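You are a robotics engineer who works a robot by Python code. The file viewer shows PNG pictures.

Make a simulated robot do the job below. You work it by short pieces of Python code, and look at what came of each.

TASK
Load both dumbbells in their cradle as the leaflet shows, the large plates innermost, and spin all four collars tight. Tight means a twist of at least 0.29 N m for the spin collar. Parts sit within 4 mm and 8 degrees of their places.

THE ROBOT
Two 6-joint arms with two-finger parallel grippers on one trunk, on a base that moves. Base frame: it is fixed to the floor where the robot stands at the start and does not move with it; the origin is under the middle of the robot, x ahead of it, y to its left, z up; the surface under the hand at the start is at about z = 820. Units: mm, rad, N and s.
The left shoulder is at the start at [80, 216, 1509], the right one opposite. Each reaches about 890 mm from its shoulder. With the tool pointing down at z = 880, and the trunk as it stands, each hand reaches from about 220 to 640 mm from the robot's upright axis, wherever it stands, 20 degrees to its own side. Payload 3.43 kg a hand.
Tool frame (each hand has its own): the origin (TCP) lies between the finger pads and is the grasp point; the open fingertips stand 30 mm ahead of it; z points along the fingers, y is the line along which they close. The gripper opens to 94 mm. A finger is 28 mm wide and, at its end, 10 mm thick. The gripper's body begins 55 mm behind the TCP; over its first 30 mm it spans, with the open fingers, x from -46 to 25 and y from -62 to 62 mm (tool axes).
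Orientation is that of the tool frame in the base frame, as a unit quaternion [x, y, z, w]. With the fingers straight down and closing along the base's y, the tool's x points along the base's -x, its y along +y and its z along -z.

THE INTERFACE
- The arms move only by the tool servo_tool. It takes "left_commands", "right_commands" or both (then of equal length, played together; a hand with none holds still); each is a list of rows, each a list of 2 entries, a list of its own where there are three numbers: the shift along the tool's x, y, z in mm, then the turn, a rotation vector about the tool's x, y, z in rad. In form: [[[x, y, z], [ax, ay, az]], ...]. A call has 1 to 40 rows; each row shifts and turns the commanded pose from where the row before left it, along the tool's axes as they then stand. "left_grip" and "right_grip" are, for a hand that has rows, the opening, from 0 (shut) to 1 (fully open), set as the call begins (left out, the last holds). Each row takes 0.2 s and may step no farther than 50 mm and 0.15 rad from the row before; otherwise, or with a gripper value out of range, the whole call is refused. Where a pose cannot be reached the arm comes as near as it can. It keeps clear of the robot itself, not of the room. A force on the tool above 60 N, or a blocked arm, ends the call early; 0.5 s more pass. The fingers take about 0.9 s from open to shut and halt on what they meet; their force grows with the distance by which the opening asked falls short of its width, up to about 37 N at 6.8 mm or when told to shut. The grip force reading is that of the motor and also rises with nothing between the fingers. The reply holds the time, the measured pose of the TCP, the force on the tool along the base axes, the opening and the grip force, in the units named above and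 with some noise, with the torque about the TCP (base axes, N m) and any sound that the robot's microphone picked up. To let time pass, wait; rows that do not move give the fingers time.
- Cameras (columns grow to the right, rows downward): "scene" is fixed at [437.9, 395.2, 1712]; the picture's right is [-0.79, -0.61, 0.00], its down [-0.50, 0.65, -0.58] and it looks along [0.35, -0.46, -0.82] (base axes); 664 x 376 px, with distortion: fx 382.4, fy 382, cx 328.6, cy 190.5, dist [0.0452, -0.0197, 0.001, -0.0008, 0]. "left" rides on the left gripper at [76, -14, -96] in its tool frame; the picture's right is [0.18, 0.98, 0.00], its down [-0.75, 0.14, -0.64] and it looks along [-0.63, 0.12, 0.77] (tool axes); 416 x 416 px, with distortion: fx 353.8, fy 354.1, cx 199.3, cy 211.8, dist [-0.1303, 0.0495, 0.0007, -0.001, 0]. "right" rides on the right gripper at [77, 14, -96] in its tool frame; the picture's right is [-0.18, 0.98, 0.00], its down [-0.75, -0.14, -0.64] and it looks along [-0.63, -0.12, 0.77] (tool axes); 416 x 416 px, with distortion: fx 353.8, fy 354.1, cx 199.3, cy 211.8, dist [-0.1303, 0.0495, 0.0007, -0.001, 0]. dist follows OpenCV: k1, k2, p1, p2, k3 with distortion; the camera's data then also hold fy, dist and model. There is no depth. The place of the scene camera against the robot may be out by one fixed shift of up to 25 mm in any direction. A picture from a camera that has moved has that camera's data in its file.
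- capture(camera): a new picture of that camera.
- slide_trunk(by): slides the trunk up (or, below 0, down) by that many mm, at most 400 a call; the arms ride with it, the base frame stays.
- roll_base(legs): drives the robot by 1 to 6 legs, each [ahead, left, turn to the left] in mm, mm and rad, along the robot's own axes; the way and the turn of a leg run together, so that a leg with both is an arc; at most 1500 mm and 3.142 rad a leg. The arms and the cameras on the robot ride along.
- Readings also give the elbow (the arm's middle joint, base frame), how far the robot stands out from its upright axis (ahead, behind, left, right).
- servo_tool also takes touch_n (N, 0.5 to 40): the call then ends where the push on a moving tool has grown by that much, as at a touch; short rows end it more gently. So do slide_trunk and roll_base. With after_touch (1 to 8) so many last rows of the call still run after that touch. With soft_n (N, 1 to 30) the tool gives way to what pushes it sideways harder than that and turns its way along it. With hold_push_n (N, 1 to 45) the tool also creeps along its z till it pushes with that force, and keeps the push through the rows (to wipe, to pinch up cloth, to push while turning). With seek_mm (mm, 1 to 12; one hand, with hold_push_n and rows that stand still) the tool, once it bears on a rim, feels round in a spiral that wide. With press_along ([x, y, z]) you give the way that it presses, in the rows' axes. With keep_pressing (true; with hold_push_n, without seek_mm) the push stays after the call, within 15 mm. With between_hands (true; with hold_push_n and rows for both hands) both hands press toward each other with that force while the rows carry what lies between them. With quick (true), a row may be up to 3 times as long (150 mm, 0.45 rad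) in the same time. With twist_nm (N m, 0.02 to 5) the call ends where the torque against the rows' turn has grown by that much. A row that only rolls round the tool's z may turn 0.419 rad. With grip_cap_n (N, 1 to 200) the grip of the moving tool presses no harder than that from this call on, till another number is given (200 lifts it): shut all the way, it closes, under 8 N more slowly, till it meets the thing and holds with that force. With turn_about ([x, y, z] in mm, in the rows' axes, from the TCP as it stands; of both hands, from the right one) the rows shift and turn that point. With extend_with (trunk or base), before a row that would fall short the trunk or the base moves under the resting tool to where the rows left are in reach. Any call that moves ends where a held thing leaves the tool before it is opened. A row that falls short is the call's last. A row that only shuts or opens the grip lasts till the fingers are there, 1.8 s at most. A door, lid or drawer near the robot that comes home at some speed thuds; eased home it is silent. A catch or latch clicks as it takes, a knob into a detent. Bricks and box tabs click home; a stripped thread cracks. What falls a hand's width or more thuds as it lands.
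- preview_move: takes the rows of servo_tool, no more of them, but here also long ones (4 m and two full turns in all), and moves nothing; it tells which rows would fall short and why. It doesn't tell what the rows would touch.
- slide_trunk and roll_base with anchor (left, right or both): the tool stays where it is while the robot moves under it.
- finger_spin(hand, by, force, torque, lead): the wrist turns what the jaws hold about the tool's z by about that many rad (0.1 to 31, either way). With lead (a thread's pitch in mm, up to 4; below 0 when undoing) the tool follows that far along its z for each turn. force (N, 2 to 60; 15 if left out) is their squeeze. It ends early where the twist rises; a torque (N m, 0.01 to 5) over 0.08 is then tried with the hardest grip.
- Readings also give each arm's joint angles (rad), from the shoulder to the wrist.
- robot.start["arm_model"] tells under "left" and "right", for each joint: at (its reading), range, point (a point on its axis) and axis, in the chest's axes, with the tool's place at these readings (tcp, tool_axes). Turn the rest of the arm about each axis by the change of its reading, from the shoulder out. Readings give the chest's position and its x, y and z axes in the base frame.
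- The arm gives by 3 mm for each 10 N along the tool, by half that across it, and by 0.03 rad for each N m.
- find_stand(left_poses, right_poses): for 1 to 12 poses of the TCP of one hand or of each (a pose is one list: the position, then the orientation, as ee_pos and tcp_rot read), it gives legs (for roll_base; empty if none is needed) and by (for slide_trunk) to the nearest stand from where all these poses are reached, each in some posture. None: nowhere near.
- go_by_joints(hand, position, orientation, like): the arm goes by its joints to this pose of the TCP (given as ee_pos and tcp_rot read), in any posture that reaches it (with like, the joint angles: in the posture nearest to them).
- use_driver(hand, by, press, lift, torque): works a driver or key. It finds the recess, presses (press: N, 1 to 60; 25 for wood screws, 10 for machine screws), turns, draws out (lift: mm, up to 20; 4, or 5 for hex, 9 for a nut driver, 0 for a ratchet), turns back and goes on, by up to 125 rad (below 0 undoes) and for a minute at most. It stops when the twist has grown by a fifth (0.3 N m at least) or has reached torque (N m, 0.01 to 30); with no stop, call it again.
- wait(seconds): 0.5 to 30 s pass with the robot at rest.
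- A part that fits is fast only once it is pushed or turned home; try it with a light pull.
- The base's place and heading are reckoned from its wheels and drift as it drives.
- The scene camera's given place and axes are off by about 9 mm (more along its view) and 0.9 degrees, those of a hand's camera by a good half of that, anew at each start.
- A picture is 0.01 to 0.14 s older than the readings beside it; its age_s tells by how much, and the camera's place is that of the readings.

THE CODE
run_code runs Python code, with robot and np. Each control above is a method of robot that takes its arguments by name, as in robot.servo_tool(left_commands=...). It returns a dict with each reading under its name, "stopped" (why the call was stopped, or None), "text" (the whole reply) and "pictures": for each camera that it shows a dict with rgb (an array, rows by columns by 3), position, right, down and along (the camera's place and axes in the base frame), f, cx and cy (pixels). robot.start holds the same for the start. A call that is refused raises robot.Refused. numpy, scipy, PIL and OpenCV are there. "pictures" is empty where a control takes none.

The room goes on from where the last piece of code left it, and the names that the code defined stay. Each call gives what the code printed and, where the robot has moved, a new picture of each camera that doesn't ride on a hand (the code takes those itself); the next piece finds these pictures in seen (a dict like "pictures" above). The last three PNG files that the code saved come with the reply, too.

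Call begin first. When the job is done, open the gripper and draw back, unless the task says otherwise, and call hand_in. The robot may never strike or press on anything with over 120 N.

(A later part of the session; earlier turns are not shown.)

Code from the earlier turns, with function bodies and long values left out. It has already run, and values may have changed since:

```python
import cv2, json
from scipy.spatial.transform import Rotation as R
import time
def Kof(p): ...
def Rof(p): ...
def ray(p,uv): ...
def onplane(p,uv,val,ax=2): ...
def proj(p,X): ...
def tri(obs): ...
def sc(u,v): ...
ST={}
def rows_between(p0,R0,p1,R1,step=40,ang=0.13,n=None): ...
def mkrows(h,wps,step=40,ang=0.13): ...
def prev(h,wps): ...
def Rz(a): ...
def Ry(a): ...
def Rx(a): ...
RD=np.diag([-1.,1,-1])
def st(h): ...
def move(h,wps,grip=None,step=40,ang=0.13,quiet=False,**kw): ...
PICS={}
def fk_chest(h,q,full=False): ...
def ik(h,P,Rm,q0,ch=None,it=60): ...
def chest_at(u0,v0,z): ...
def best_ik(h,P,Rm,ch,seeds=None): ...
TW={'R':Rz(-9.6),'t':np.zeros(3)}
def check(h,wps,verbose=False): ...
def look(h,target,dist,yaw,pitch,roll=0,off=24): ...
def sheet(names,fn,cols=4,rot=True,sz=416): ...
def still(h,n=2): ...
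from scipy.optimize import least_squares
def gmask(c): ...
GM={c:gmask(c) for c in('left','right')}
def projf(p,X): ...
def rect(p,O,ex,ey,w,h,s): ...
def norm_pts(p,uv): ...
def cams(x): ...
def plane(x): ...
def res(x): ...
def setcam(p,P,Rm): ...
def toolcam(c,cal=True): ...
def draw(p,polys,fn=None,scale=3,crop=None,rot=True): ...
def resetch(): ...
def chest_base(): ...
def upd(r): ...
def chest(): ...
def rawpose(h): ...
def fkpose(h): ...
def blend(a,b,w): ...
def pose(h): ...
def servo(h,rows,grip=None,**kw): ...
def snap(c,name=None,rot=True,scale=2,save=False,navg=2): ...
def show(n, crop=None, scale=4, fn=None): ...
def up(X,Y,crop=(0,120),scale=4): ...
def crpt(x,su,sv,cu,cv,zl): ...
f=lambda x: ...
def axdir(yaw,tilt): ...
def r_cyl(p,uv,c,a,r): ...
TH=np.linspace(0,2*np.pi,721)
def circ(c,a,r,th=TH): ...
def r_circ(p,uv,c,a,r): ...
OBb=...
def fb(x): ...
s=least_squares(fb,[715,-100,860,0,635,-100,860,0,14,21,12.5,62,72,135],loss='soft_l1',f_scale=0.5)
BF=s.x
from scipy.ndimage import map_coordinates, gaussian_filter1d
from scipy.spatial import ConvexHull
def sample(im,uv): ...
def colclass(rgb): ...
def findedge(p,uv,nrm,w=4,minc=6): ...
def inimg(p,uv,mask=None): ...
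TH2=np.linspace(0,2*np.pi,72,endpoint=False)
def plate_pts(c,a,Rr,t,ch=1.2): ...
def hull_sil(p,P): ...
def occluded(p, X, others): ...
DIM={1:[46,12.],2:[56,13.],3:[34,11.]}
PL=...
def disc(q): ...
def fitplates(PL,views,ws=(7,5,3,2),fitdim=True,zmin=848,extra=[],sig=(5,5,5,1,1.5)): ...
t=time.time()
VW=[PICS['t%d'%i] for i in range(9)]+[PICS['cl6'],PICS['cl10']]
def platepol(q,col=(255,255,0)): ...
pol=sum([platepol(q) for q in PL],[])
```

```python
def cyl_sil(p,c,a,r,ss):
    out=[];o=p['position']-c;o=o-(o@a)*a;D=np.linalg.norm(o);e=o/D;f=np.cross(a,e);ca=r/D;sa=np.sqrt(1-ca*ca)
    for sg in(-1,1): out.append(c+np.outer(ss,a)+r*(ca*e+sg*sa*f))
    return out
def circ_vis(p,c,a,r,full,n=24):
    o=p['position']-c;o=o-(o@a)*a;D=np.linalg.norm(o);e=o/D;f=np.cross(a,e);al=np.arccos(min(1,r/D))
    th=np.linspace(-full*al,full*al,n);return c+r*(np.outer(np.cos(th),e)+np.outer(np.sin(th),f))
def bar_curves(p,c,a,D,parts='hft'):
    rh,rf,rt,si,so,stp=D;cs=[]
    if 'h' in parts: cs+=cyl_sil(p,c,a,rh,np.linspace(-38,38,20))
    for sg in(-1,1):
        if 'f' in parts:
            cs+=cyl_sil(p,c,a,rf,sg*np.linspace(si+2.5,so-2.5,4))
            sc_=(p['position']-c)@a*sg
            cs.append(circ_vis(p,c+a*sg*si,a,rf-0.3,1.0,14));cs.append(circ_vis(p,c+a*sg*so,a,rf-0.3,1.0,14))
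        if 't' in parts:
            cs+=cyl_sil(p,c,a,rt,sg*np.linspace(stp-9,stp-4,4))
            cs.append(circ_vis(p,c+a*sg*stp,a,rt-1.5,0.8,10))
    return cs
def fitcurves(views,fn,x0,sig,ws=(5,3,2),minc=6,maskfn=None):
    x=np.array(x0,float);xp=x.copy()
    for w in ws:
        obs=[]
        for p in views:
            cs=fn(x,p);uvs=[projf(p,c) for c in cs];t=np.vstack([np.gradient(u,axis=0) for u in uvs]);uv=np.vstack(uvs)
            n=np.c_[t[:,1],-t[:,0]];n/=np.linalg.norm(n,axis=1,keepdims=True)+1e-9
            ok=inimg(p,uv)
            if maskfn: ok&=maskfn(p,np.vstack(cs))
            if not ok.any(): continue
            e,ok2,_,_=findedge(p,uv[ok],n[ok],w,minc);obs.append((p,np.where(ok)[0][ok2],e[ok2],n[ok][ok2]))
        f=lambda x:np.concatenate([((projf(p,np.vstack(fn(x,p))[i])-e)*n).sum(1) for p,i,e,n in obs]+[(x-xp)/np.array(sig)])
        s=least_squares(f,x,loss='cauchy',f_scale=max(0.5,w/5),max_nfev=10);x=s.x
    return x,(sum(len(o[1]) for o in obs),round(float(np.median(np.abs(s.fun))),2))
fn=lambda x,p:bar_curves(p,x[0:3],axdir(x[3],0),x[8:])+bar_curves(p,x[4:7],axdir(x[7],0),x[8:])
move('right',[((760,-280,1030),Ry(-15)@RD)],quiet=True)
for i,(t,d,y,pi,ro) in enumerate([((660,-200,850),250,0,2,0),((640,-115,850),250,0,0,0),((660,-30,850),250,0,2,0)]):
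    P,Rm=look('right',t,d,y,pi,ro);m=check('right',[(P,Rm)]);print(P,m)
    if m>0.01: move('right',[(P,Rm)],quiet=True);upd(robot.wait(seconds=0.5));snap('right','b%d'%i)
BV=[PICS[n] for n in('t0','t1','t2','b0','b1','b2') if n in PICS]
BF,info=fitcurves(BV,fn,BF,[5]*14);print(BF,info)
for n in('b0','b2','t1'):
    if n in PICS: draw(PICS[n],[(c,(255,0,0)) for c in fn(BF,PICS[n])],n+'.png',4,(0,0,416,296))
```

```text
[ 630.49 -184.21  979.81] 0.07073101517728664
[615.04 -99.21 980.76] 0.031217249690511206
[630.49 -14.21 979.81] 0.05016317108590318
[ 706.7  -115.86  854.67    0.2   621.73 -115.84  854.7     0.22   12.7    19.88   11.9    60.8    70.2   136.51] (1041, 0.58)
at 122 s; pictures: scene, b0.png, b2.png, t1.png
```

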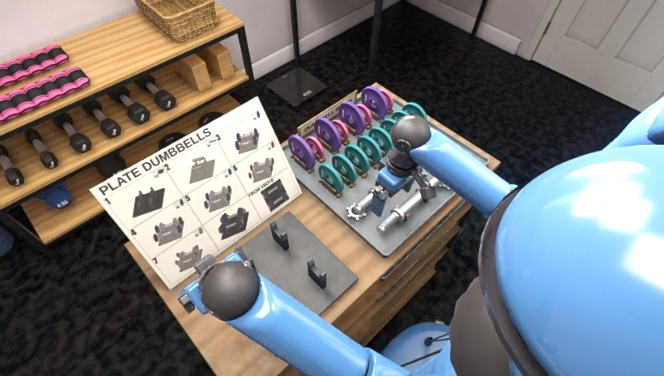

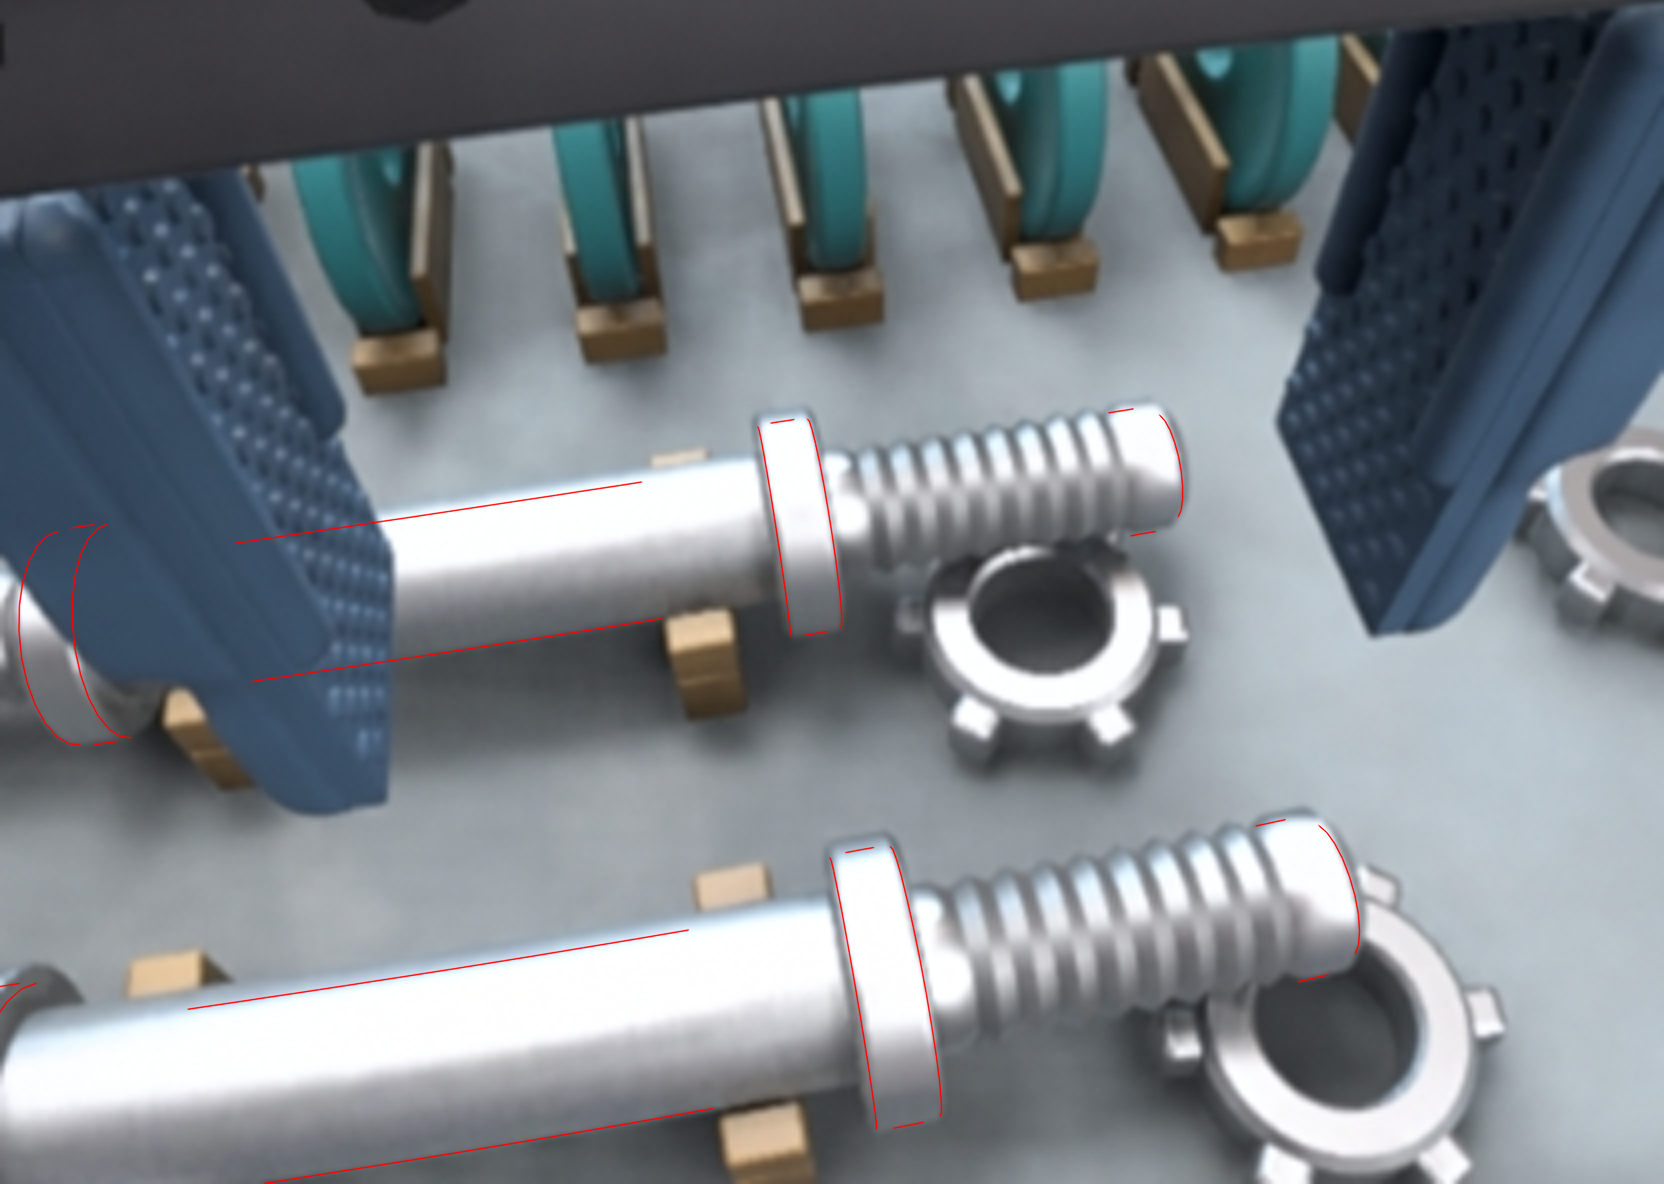

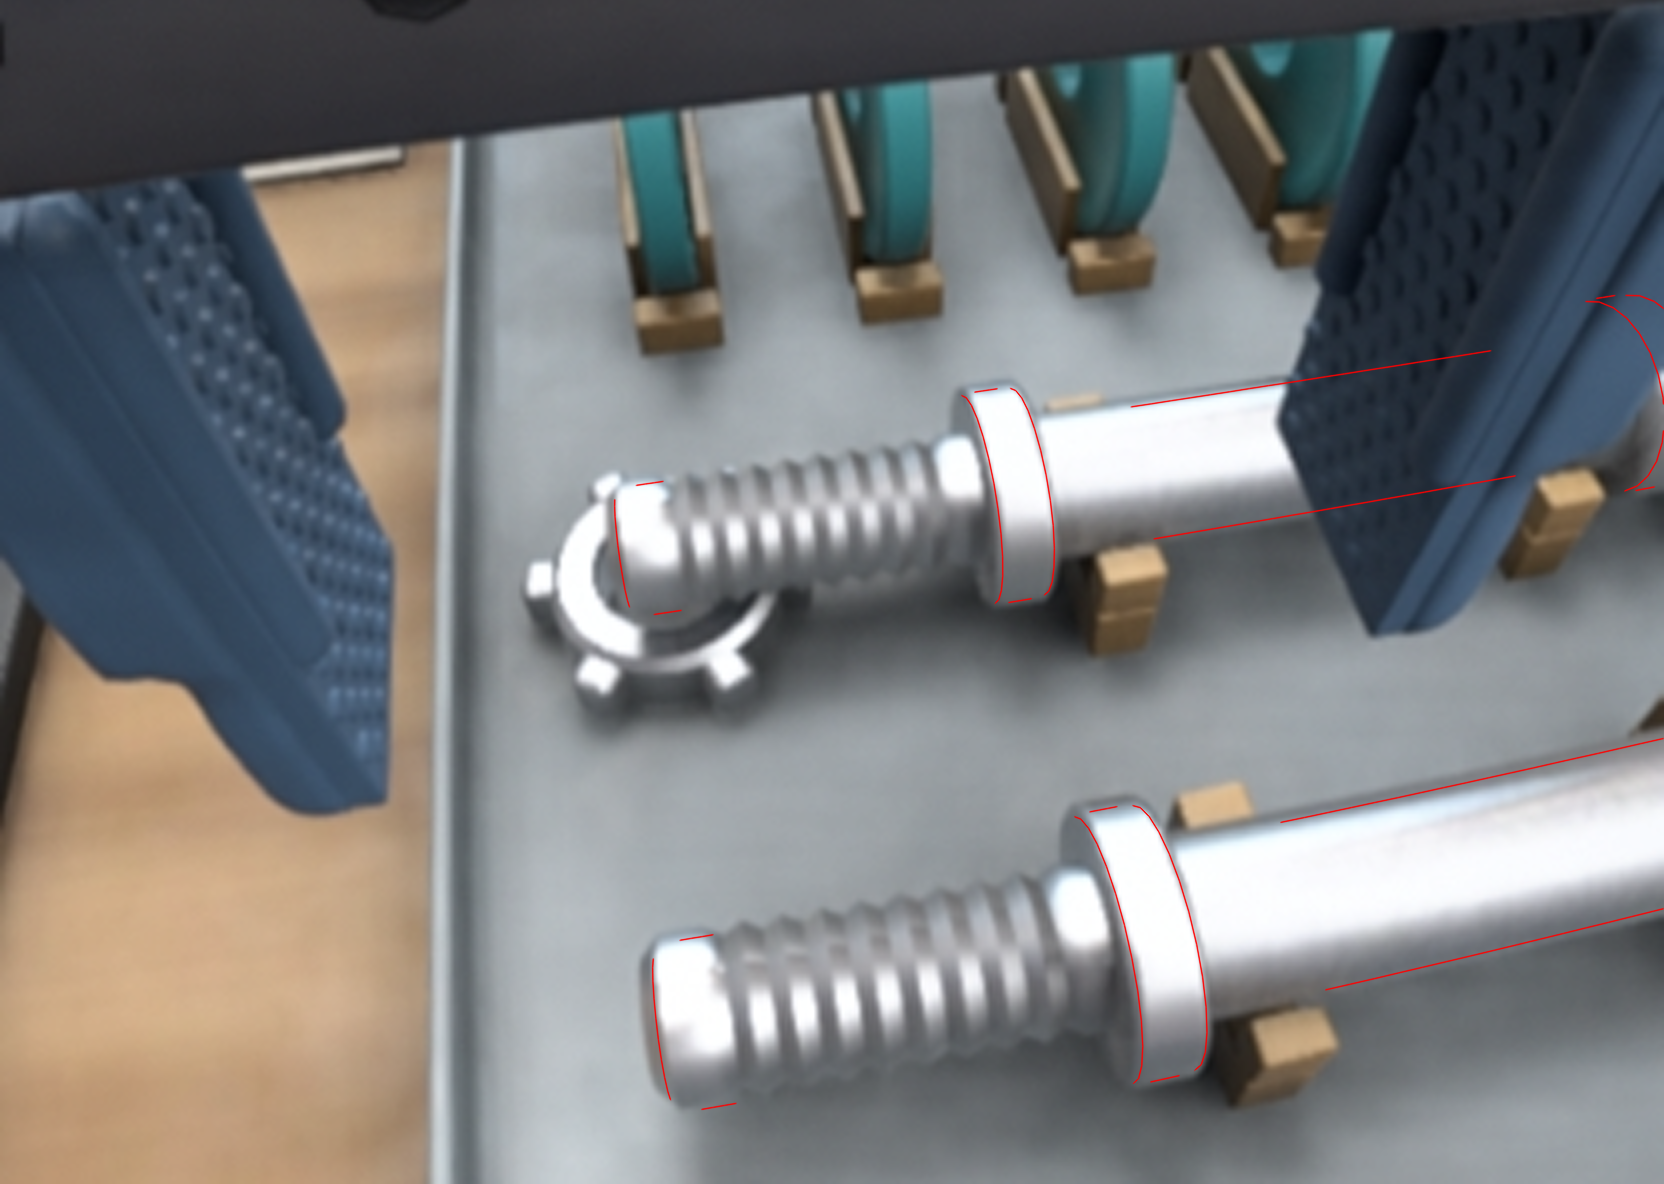

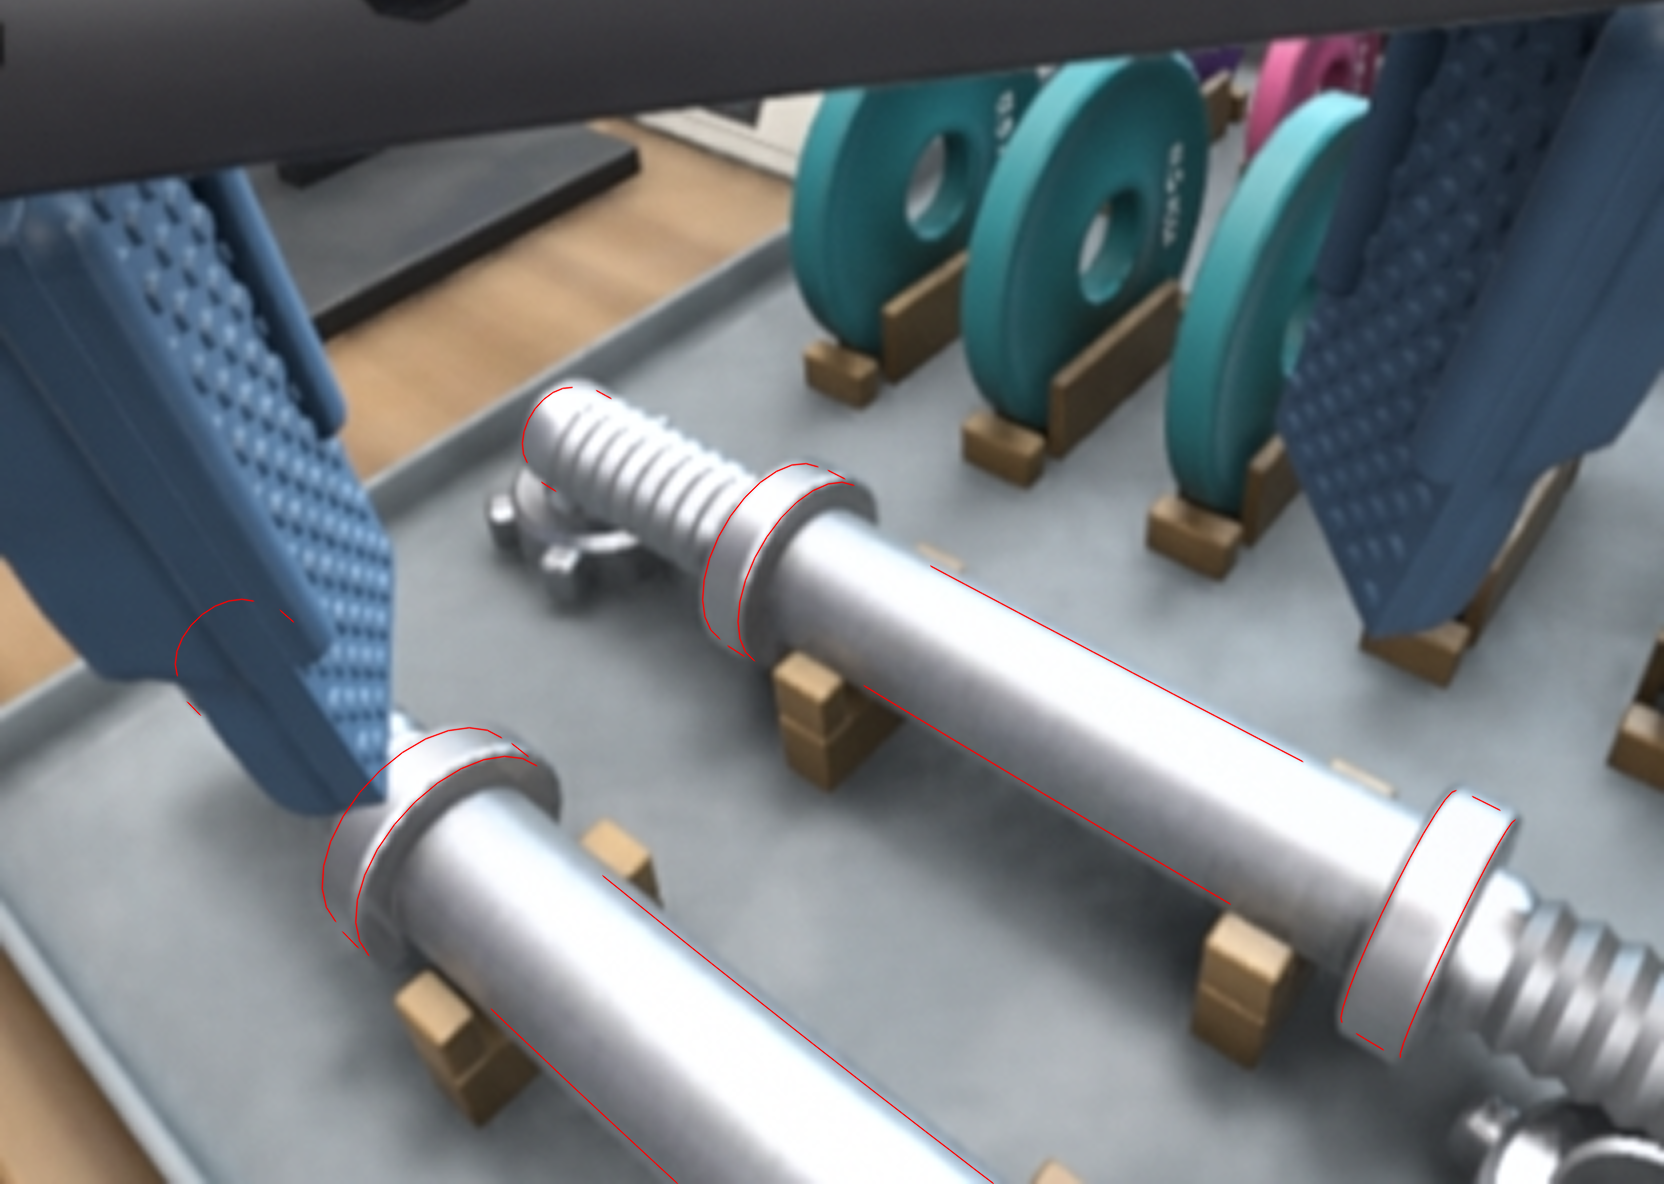

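```python
move('left',[((700,540,1060),Ry(-35)@RD)],quiet=True)
for lean in(5,12,18):
    RB=Ry(-lean)@Rz(90)@RD
    for u0,u1 in((707.5,777.9),(622.5,637.9)):
        g=lambda u,v,z:np.array([u,v,z])-12*RB[:,2]
        print(lean,u0,round(check('right',[(g(u0,-116,950),RB),(g(u0,-116,855),RB),(g(u0,-116,950),RB),(g(u1,276,950),RB),(g(u1,276,900),RB)]),2))
# hole radius
for j,n in((0,'t7'),(0,'cl6'),(8,'t7'),(7,'t8'),(14,'t8')):
    p=PICS[n];c,a,Rr,t=disc(PL[j]);sg=np.sign((p['position']-c)@a)
    x,info=fitcurves([p],lambda x,p:[circ(c+a*sg*t/2+[x[0],0,x[1]],a,x[2],TH2)],[0,0,14],[1,1,5],ws=(3,2),minc=2);print(j,n,x,info)
p=PICS['t7'];c,a,Rr,t=disc(PL[0])
draw(p,[(circ(c+a*5,a,14),(255,255,0)),(circ(c-a*5,a,13.25),(255,0,0))],'a.png',12,(95,50,175,130));
```

```text
5 707.5 -7.28
5 622.5 0.08
12 707.5 0.1
12 622.5 0.09
18 707.5 0.11
18 622.5 0.1
0 t7 [ 0.51 -0.72 13.91] (70, 0.48)
0 cl6 [ 0.07 -0.74 14.5 ] (69, 0.24)
8 t7 [ 0.98 -0.34 14.54] (71, 0.2)
7 t8 [ 0.42 -1.05 14.68] (71, 0.13)
14 t8 [ 0.54 -0.76 14.73] (72, 0.16)
at 123 s; pictures: scene, a.png
```

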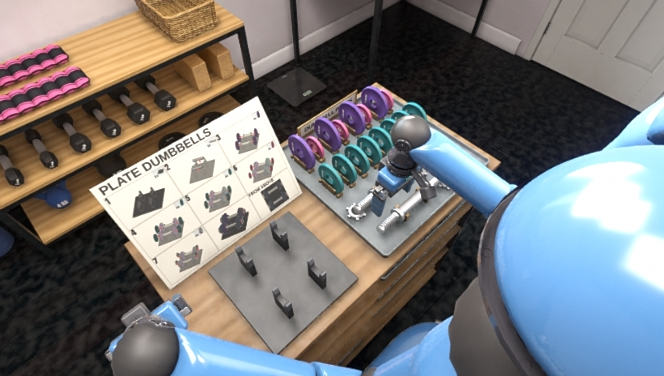

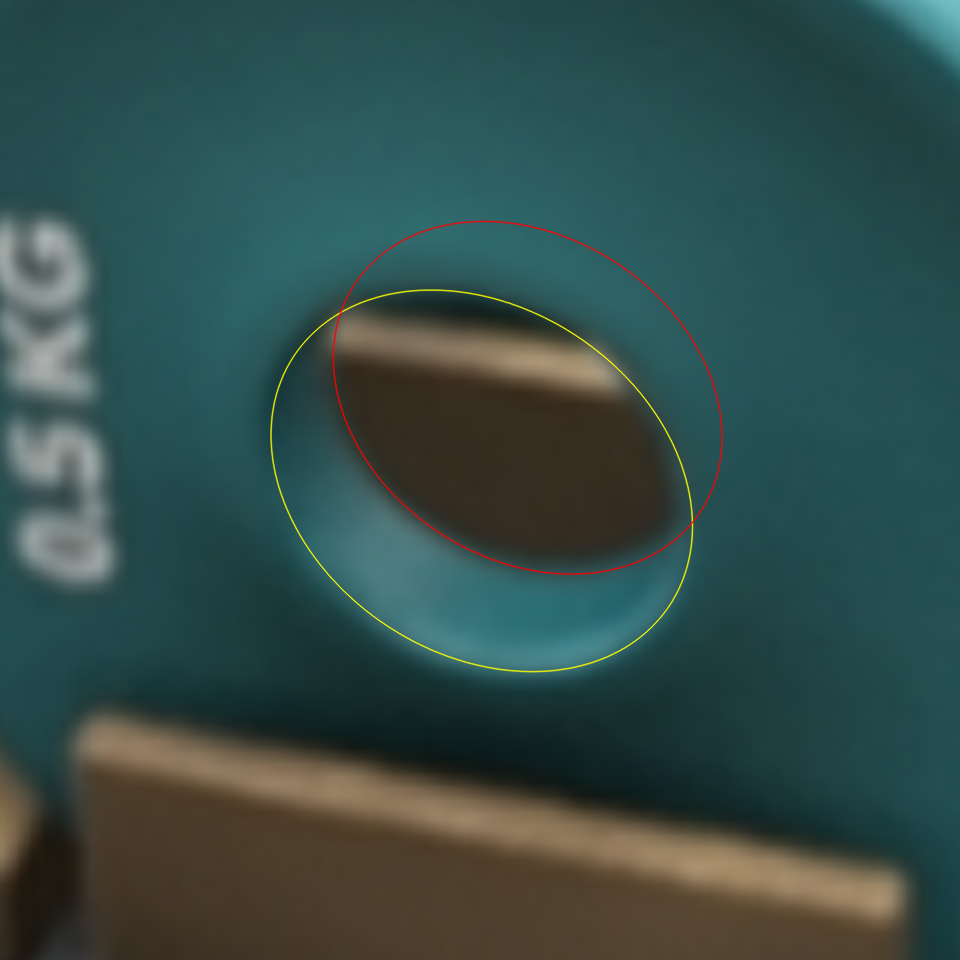

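```python
def goto(h,P,Rm,grip=None,tol=0.6,step=40,n=2,**kw):
    P=np.array(P,float);r=move(h,[(P,Rm)],grip,step=step,quiet=True,**kw)
    if r['stopped']: return r
    for i in range(n):
        p,Rc=pose(h)
        if np.linalg.norm(p-P)<tol and np.linalg.norm(R.from_matrix(Rc.T@Rm).as_rotvec())<0.004: break
        r=move(h,[(P,Rm)],quiet=True)
    return r
def setgrip(h,mm,**kw): return servo(h,[[[0,0,0],[0,0,0]]],max(0,min(1,mm/94.)),**kw)
def FW(h,mean=True):
    k=h+'_mean force' if mean and h+'_mean force' in ST else h+'_force'
    return TW['R'].T@np.array(ST[k])
def MW(h): return TW['R'].T@np.array(ST[h+'_moment'])
def feel(h,s=0.5):
    ST.pop(h+'_mean force',None);upd(robot.wait(seconds=s));return FW(h),MW(h)
RB=Ry(-11)@Rz(90.1)@RD
gb=lambda u,v,z:np.array([u,v,z])-12*RB[:,2]
print(check('right',[(gb(707.5,-115.85,950),RB)]))
move('right',[(gb(707.5,-115.85,950),RB)],grip=46/94)
goto('right',gb(707.5,-115.85,905),RB);st('right')
snap('right','g0',save=True)
```

```text
0.09512463383894154
right at [ 705.77 -116.28  961.7 ] err [ 0.56 -0.43 -0.08] deg [ 0.39 -0.02 -0.08] F [0.4, -0.1, -1.3] gap 46.2
right pos [ 705.53 -115.87  916.55] z [ 0.19  0.01 -0.98] y [-0.98 -0.01 -0.19] F [0.3, 0.1, 0.2] M [0.02, 0.01, 0.0] gap 46.2 gf 0.0 q [0.007, 0.021, 0.0, 1.731, 0.01, -1.56, -1.587] t 127.5
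at 128 s; pictures: scene, g0.png
```

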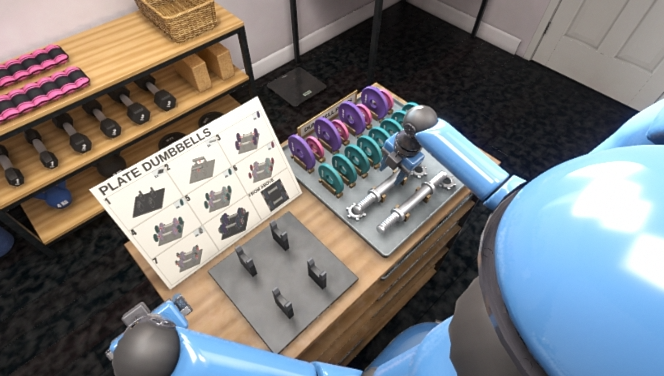

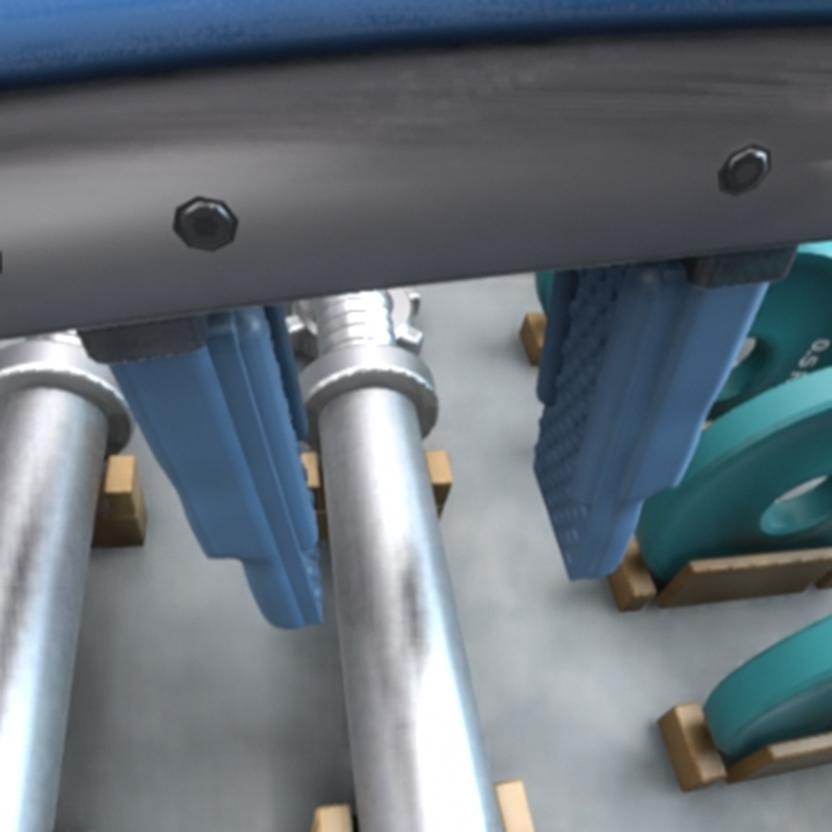

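```python
goto('right',gb(707.3,-115.85,855.5),RB,step=15,touch_n=8);print(feel('right'))
setgrip('right',0);st('right');print(feel('right'))
goto('right',gb(707.3,-115.85,890),RB,step=12);print(feel('right'));st('right')
snap('right','g0',save=True)
```

```text
(array([0.03, 0.01, 0.23]), array([ 0.03,  0.01, -0.02]))
right pos [ 705.55 -116.05  868.44] z [ 0.2   0.   -0.98] y [-0.98 -0.   -0.2 ] F [1.8, -0.6, 1.5] M [-0.1, -0.01, 0.0] gap 27.9 gf 36.8 q [0.005, 0.019, 0.0, 1.581, 0.005, -1.401, -1.58] t 132.5
(array([2.78, 0.11, 1.91]), array([ 0.16, -0.04,  0.01]))
(array([  0.17,  -0.05, -12.28]), array([0.02, 0.  , 0.04]))
right pos [ 704.82 -115.74  901.35] z [ 0.19  0.   -0.98] y [-0.98 -0.   -0.19] F [-0.1, 0.3, -12.8] M [0.02, 0.0, 0.04] gap 27.9 gf 36.8 q [0.002, 0.016, 0.0, 1.689, 0.003, -1.513, -1.578] t 136.2
at 136 s; pictures: scene, g0.png
```

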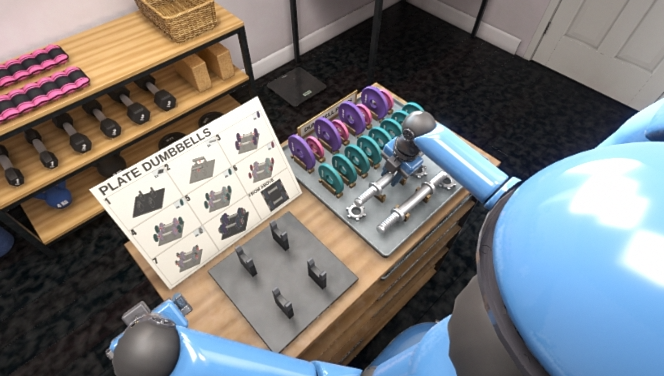

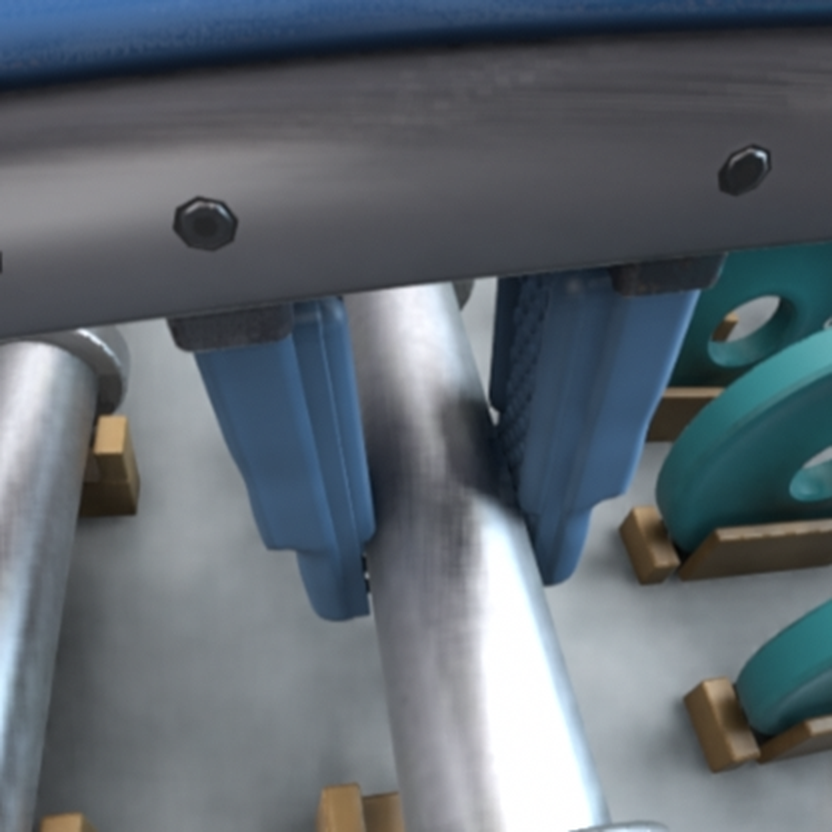

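```python
RB2=Ry(-11)@Rz(89.95)@RD
move('right',[(gb(707.3,-115.85,958),RB),(gb(740,100,958),RB),(gb(777.9,276,958),RB2)],step=25)
goto('right',gb(777.9,276,940),RB2,step=12);print(feel('right'));st('right')
snap('right','g0',save=True)
P,Rm=look('left',(778,340,900),260,-50,25,0);print(P,check('left',[(P,Rm)]))
```

```text
right at [776.09 276.8  968.13] err [ 0.48  0.8  -1.65] deg [-0.02  0.21  0.06] F [0.2, 0.8, -11.6] gap 27.9
(array([  0.09,   0.16, -12.51]), array([0.04, 0.04, 0.01]))
right pos [775.21 276.28 951.48] z [ 0.19 -0.   -0.98] y [-0.98  0.01 -0.19] F [-0.2, -0.9, -12.0] M [0.05, 0.03, 0.01] gap 27.9 gf 36.9 q [-0.735, 0.731, 0.0, 0.766, -0.129, -1.358, -0.813] t 144.2
[ 710.12  394.49 1014.47] 0.17406069875616592
at 144 s; pictures: scene, g0.png
```

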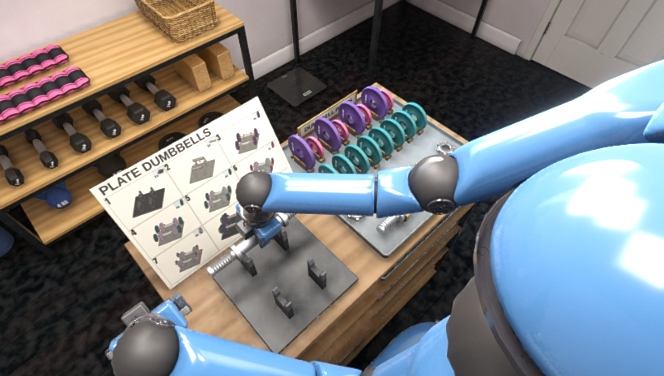

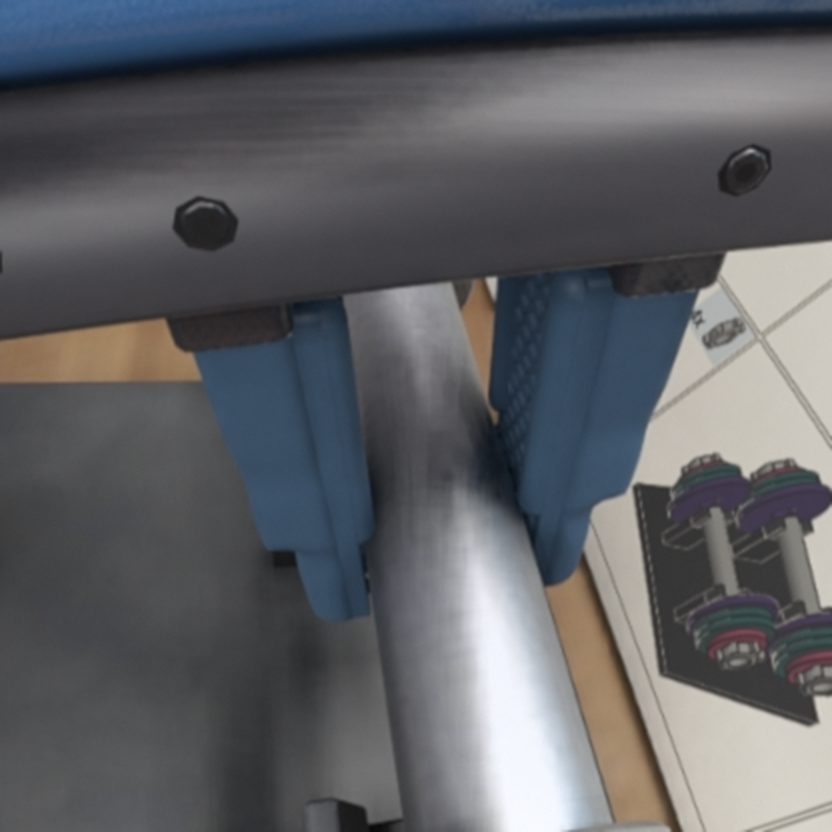

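```python
goto('right',gb(777.9,276,905),RB2,step=6,touch_n=5);print(feel('right'));st('right')
for i in range(6):
    p,Rm=pose('right');move('right',[(p+[0,0,-2],Rm)],quiet=True);F,M=feel('right');print(pose('right')[0]+12*pose('right')[1][:,2],F,M)
    if F[2]>-3: break
```

```text
(array([ -2.55,  -0.24, -12.51]), array([-0.01,  0.09,  0.01]))
right pos [775.7  275.63 916.6 ] z [ 0.19  0.   -0.98] y [-0.98 -0.   -0.19] F [-1.5, 1.1, -12.5] M [0.01, 0.09, 0.01] gap 27.9 gf 37.1 q [-0.733, 0.794, 0.0, 0.532, -0.134, -1.189, -0.799] t 147.5
[778.26 275.86 903.96] [ -0.49  -0.57 -10.22] [0.12 0.02 0.03]
[778.69 276.38 903.64] [-2.11 -1.79 -4.06] [0.1  0.06 0.  ]
[778.96 276.7  903.39] [-3.92 -3.51 -0.4 ] [ 0.11  0.1  -0.01]
at 151 s; pictures: scene
```

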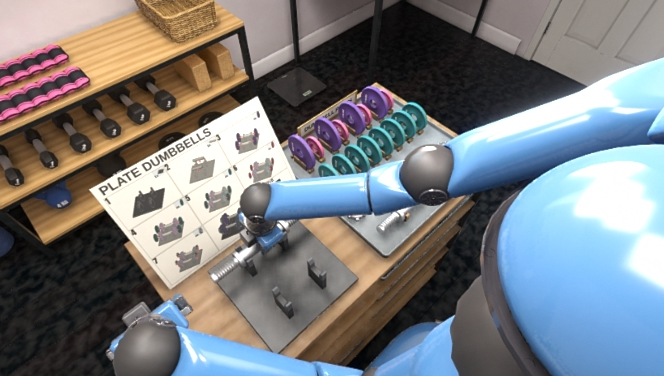

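```python
P,Rm=look('left',(778,335,895),300,-65,40,0);print(P,check('left',[(P,Rm)]))
move('left',[(P,Rm)]);upd(robot.wait(seconds=0.5));p=snap('left','g1')
BD=[14,21,12.5,60,70,137]
draw(p,[(c,(255,0,0)) for c in bar_curves(p,np.array([777.9,276,900]),axdir(0,0),BD)],'a.png',4,(0,0,416,296));
```

```text
[ 695.83  459.75 1000.89] 0.09218912160409642
left at [ 696.23  459.4  1000.95] err [ 0.39 -0.35  0.07] deg [-0.01  0.08  0.07] F [-0.1, -0.3, -0.1] gap 94.1
at 153 s; pictures: scene, a.png
```

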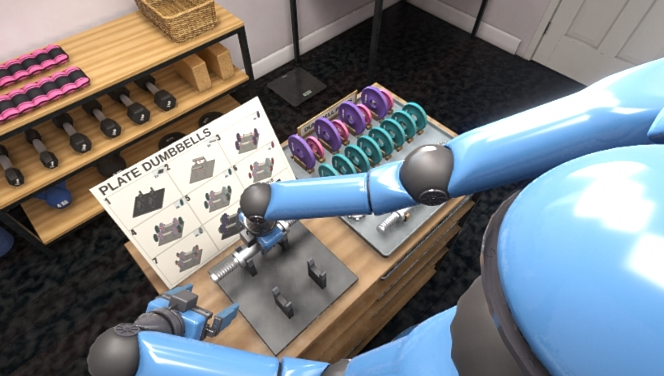

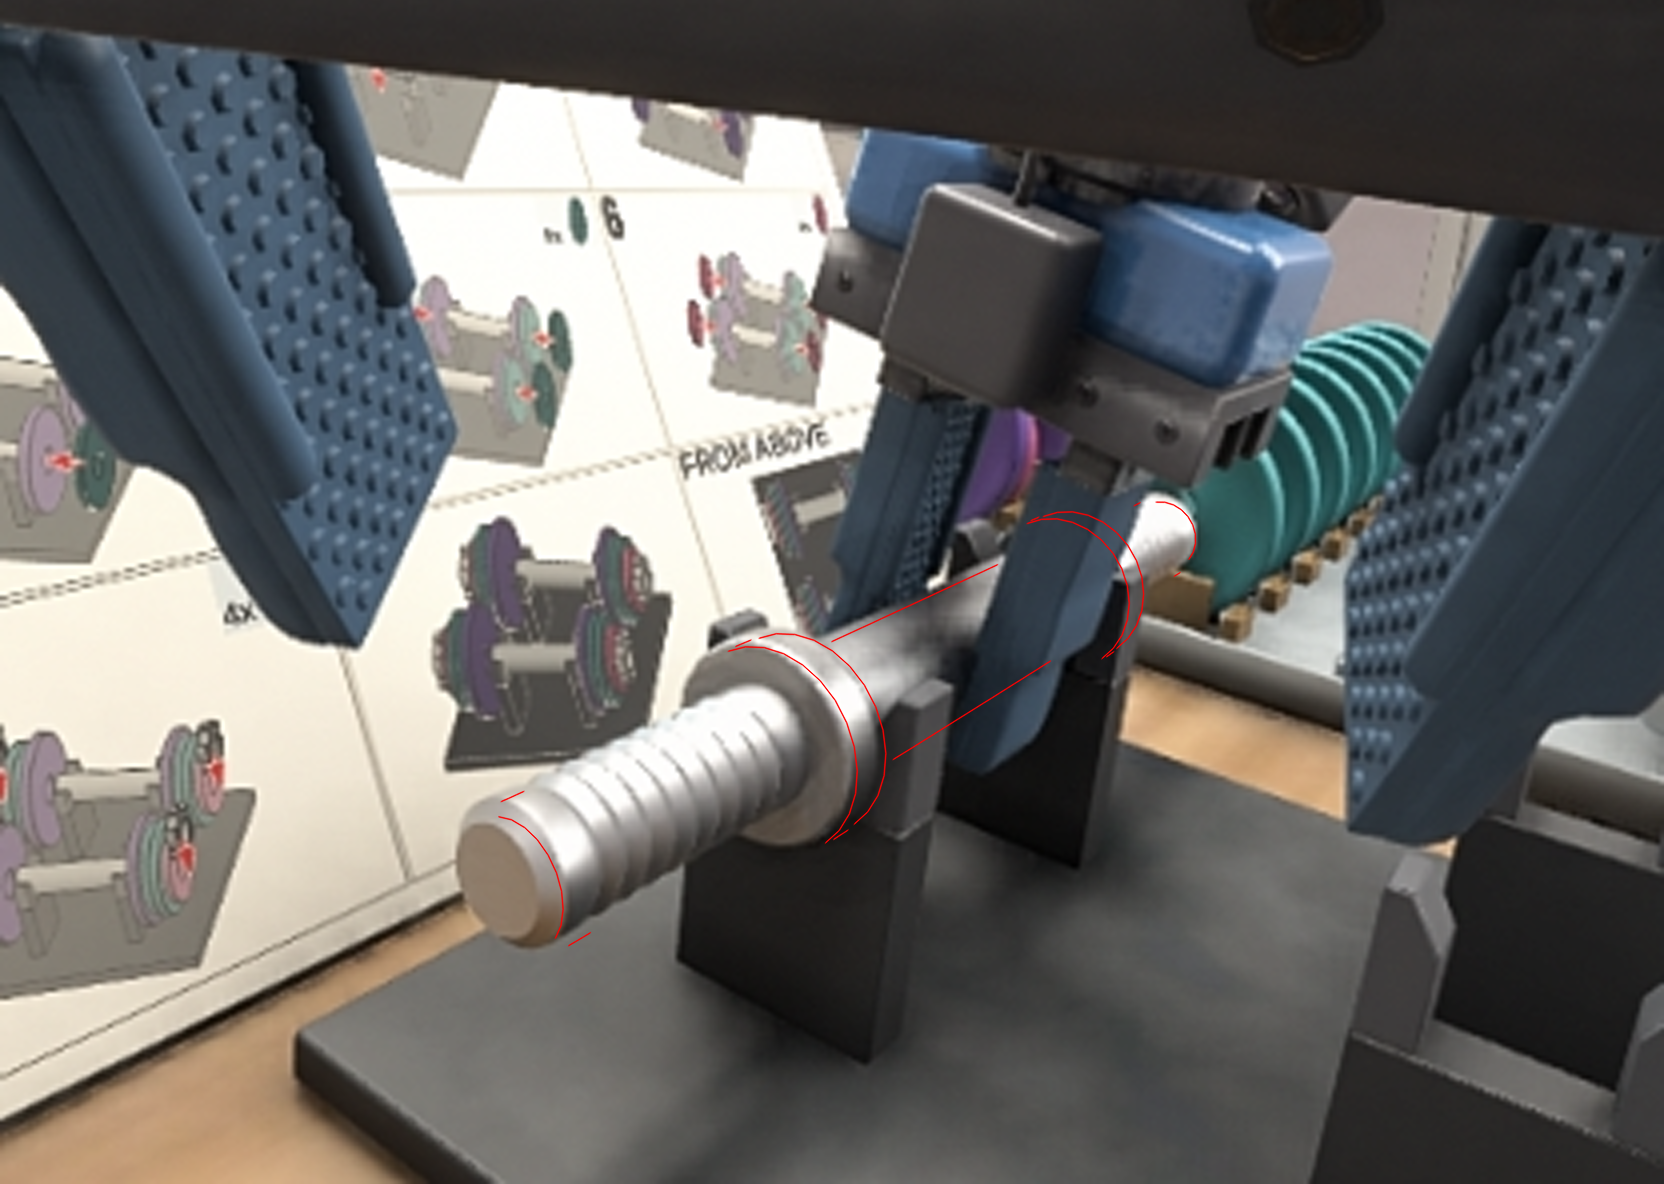

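```python
p,Rm=pose('right');move('right',[(p+[-1,-0.8,0],Rm)],quiet=True)
setgrip('right',46)
move('right',[(gb(768,276,965),RB2)],step=20)
move('left',[((690,540,1040),Rz(-30)@Ry(-35)@RD)],quiet=True)
move('right',[(gb(680,100,965),RB),(gb(622.3,-115.85,950),RB)])
goto('right',gb(622.3,-115.85,900),RB)
goto('right',gb(622.3,-115.85,855),RB,step=15,touch_n=8);print(feel('right'))
setgrip('right',0);st('right');print(feel('right'))
goto('right',gb(622.3,-115.85,890),RB,step=12);print(feel('right'));st('right')
snap('right','g0',save=True)
```

```text
right at [766.83 276.36 970.96] err [ 1.12  0.36 -5.82] deg [-0.08 -0.16 -0.15] F [-0.4, 0.1, -0.3] gap 45.9
right at [ 619.04 -115.95  962.76] err [-0.97 -0.1   0.98] deg [-0.14 -0.01 -0.23] F [0.0, 0.5, 0.0] gap 45.9
(array([-0.24, -0.54,  0.06]), array([0.01, 0.  , 0.  ]))
right pos [ 620.82 -115.81  866.78] z [ 0.19 -0.01 -0.98] y [-0.98  0.   -0.19] F [1.9, -3.4, 0.7] M [-0.1, 0.01, -0.1] gap 28.0 gf 36.8 q [-0.002, -0.208, 0.0, 1.806, -0.005, -1.41, -1.567] t 168.6
(array([ 1.34, -2.07,  0.47]), array([0.21, 0.01, 0.15]))
(array([ -0.36,  -0.13, -12.4 ]), array([-0.01,  0.04,  0.01]))
right pos [ 619.4  -115.71  901.7 ] z [ 0.2   0.   -0.98] y [-0.98 -0.   -0.2 ] F [-0.6, 0.3, -12.6] M [0.0, 0.04, 0.01] gap 28.2 gf 36.7 q [0.005, -0.222, 0.0, 1.927, 0.005, -1.506, -1.581] t 172.3
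at 172 s; pictures: scene, g0.png
```

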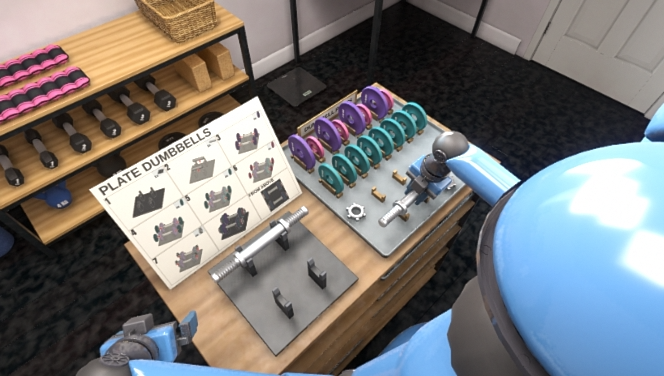

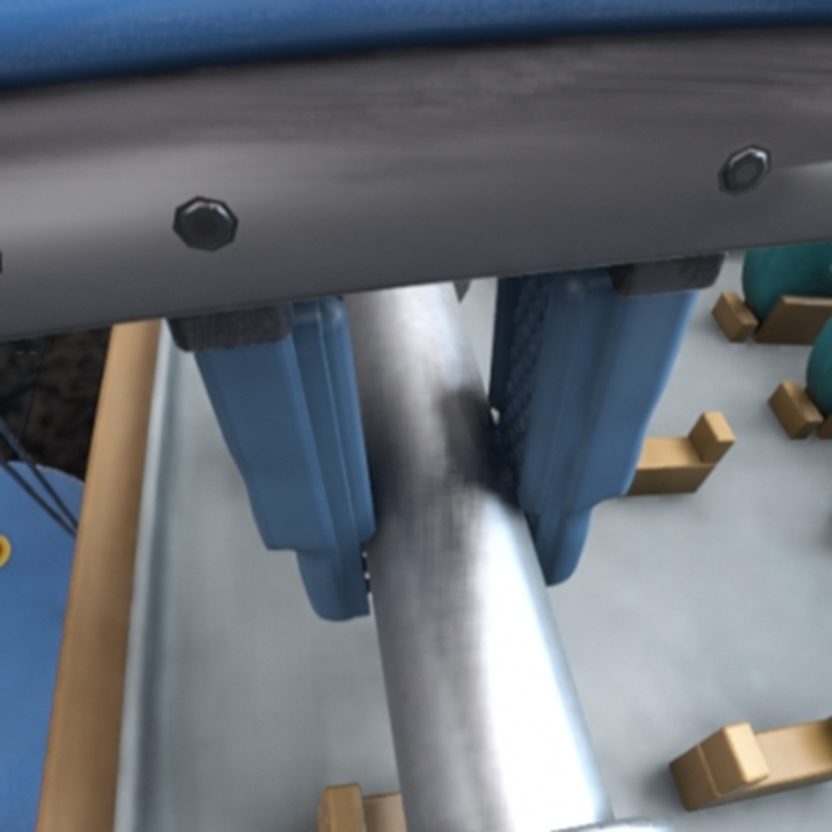

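```python
move('right',[(gb(622.3,-115.85,955),RB),(gb(637.9,276,955),RB2)],step=25)
goto('right',gb(637.9,276,938),RB2,step=12)
goto('right',gb(637.9,276,906),RB2,step=6,touch_n=5);print(feel('right'));st('right')
def shift(h,d,step=40,**kw):
    p,Rm=pose(h);return servo(h,rows_between(p,Rm,p+np.array(d,float),Rm,step),**kw)
for i in range(8):
    shift('right',[0,0,-2]);F,M=feel('right');print(pose('right')[0]+12*pose('right')[1][:,2],F,M)
    if F[2]>-3: break
```

```text
right at [637.01 275.72 965.76] err [ 1.4  -0.28 -1.02] deg [-0.02 -0.13 -0.38] F [0.2, 0.3, -12.6] gap 27.6
(array([ -0.65,  -0.48, -12.64]), array([ 0.  ,  0.04, -0.06]))
right pos [636.29 276.24 918.3 ] z [ 0.19  0.   -0.98] y [-0.98  0.   -0.19] F [-0.7, -0.6, -12.5] M [0.01, 0.04, -0.06] gap 27.6 gf 36.8 q [-0.927, 0.382, 0.0, 1.253, -0.152, -1.52, -0.646] t 181.7
[637.56 276.77 905.46] [  0.07   0.06 -12.37] [-0.02  0.05  0.03]
[637.14 276.39 902.54] [  0.46  -0.06 -12.33] [-0.04  0.02  0.  ]
[637.41 275.86 902.24] [-0.58  0.89 -8.76] [-0.17  0.05  0.01]
[637.49 275.92 902.02] [ 0.35  1.24 -3.21] [-0.44  0.05 -0.07]
[637.87 276.5  901.7 ] [-0.93 -1.19  5.24] [-0.28  0.06  0.  ]
at 187 s; pictures: scene
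```

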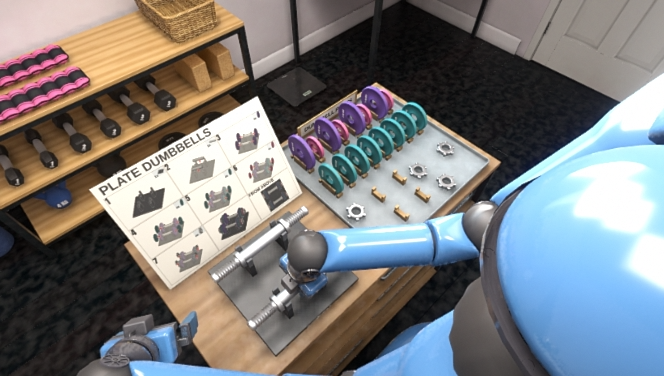

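```python
shift('right',[0,0,2]);setgrip('right',46)
move('right',[(gb(628,276,965),RB2),((700,230,1000),Ry(-15)@RD)],step=25)
setgrip('right',20);goto('right',(700,230,1000),Ry(-15)@RD)
P,Rm=look('left',(650,230,1040),330,-85,62,0);print(P,check('left',[(P,Rm)]))
P2,Rm2=look('left',(660,230,1030),330,-85,50,0);print(P2,check('left',[(P2,Rm2)]))
```

```text
right at [700.41 229.83 996.24] err [ 0.41 -0.17 -3.76] deg [-0.05  0.02 -0.48] F [-0.1, -0.3, 0.1] gap 46.1
[ 606.79  433.42 1084.89] -106.50881220046844
[ 618.    419.63 1116.82] -115.7842414764784
at 196 s; pictures: scene
```

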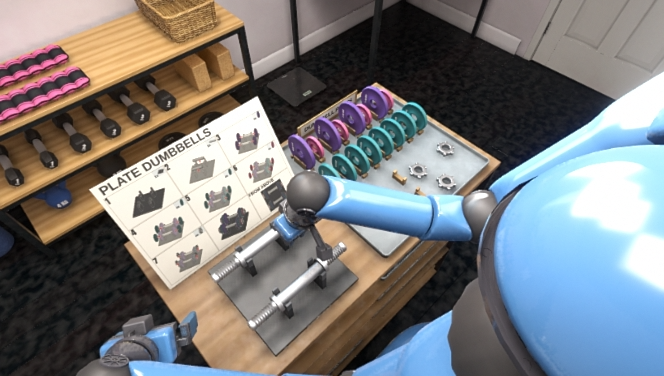

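```python
goto('right',(760,230,1000),Ry(-15)@RD)
for y,pi in((-80,55),(-70,50),(-60,50),(-70,60),(-60,60)):
    P,Rm=look('left',(705,230,1040),320,y,pi,0);print(y,pi,P,check('left',[(P,Rm)]))
```

```text
-80 55 [ 648.31  412.58 1107.82] -71.82465483427194
-70 50 [ 619.73  393.73 1124.09] -60.228335059777685
-60 50 [ 592.6   376.44 1124.09] -33.85127214864553
-70 60 [ 615.69  404.84 1091.03] -40.73163078622641
-60 60 [ 586.69  386.67 1091.03] -13.8064904780836
at 199 s; pictures: scene
```

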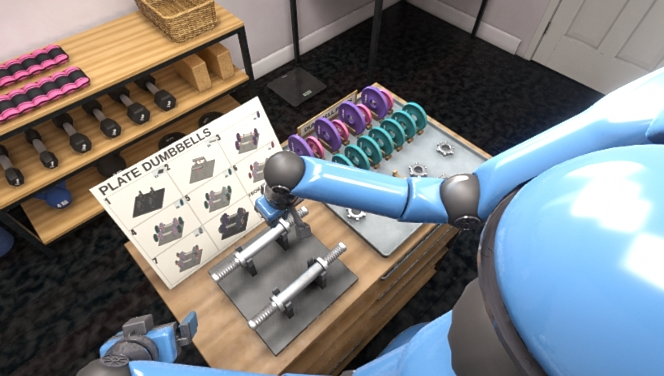

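```python
goto('right',(760,200,975),Rz(25)@Ry(-15)@RD)
for y,pi,z in((-60,55,1010),(-55,55,1020),(-50,60,1020),(-45,55,1030)):
    P,Rm=look('left',(715,185,z),330,y,pi,0);print(y,pi,P,check('left',[(P,Rm)]))
```

```text
-60 55 [ 593.37  345.03 1079.71] 0.052790799299531344
-55 55 [ 579.89  333.82 1089.71] 0.10422016977607074
-50 60 [ 564.02  325.55 1072.07] 0.18633405911332113
-45 55 [ 556.1   308.09 1099.71] 0.09576432545982483
at 201 s; pictures: scene
```

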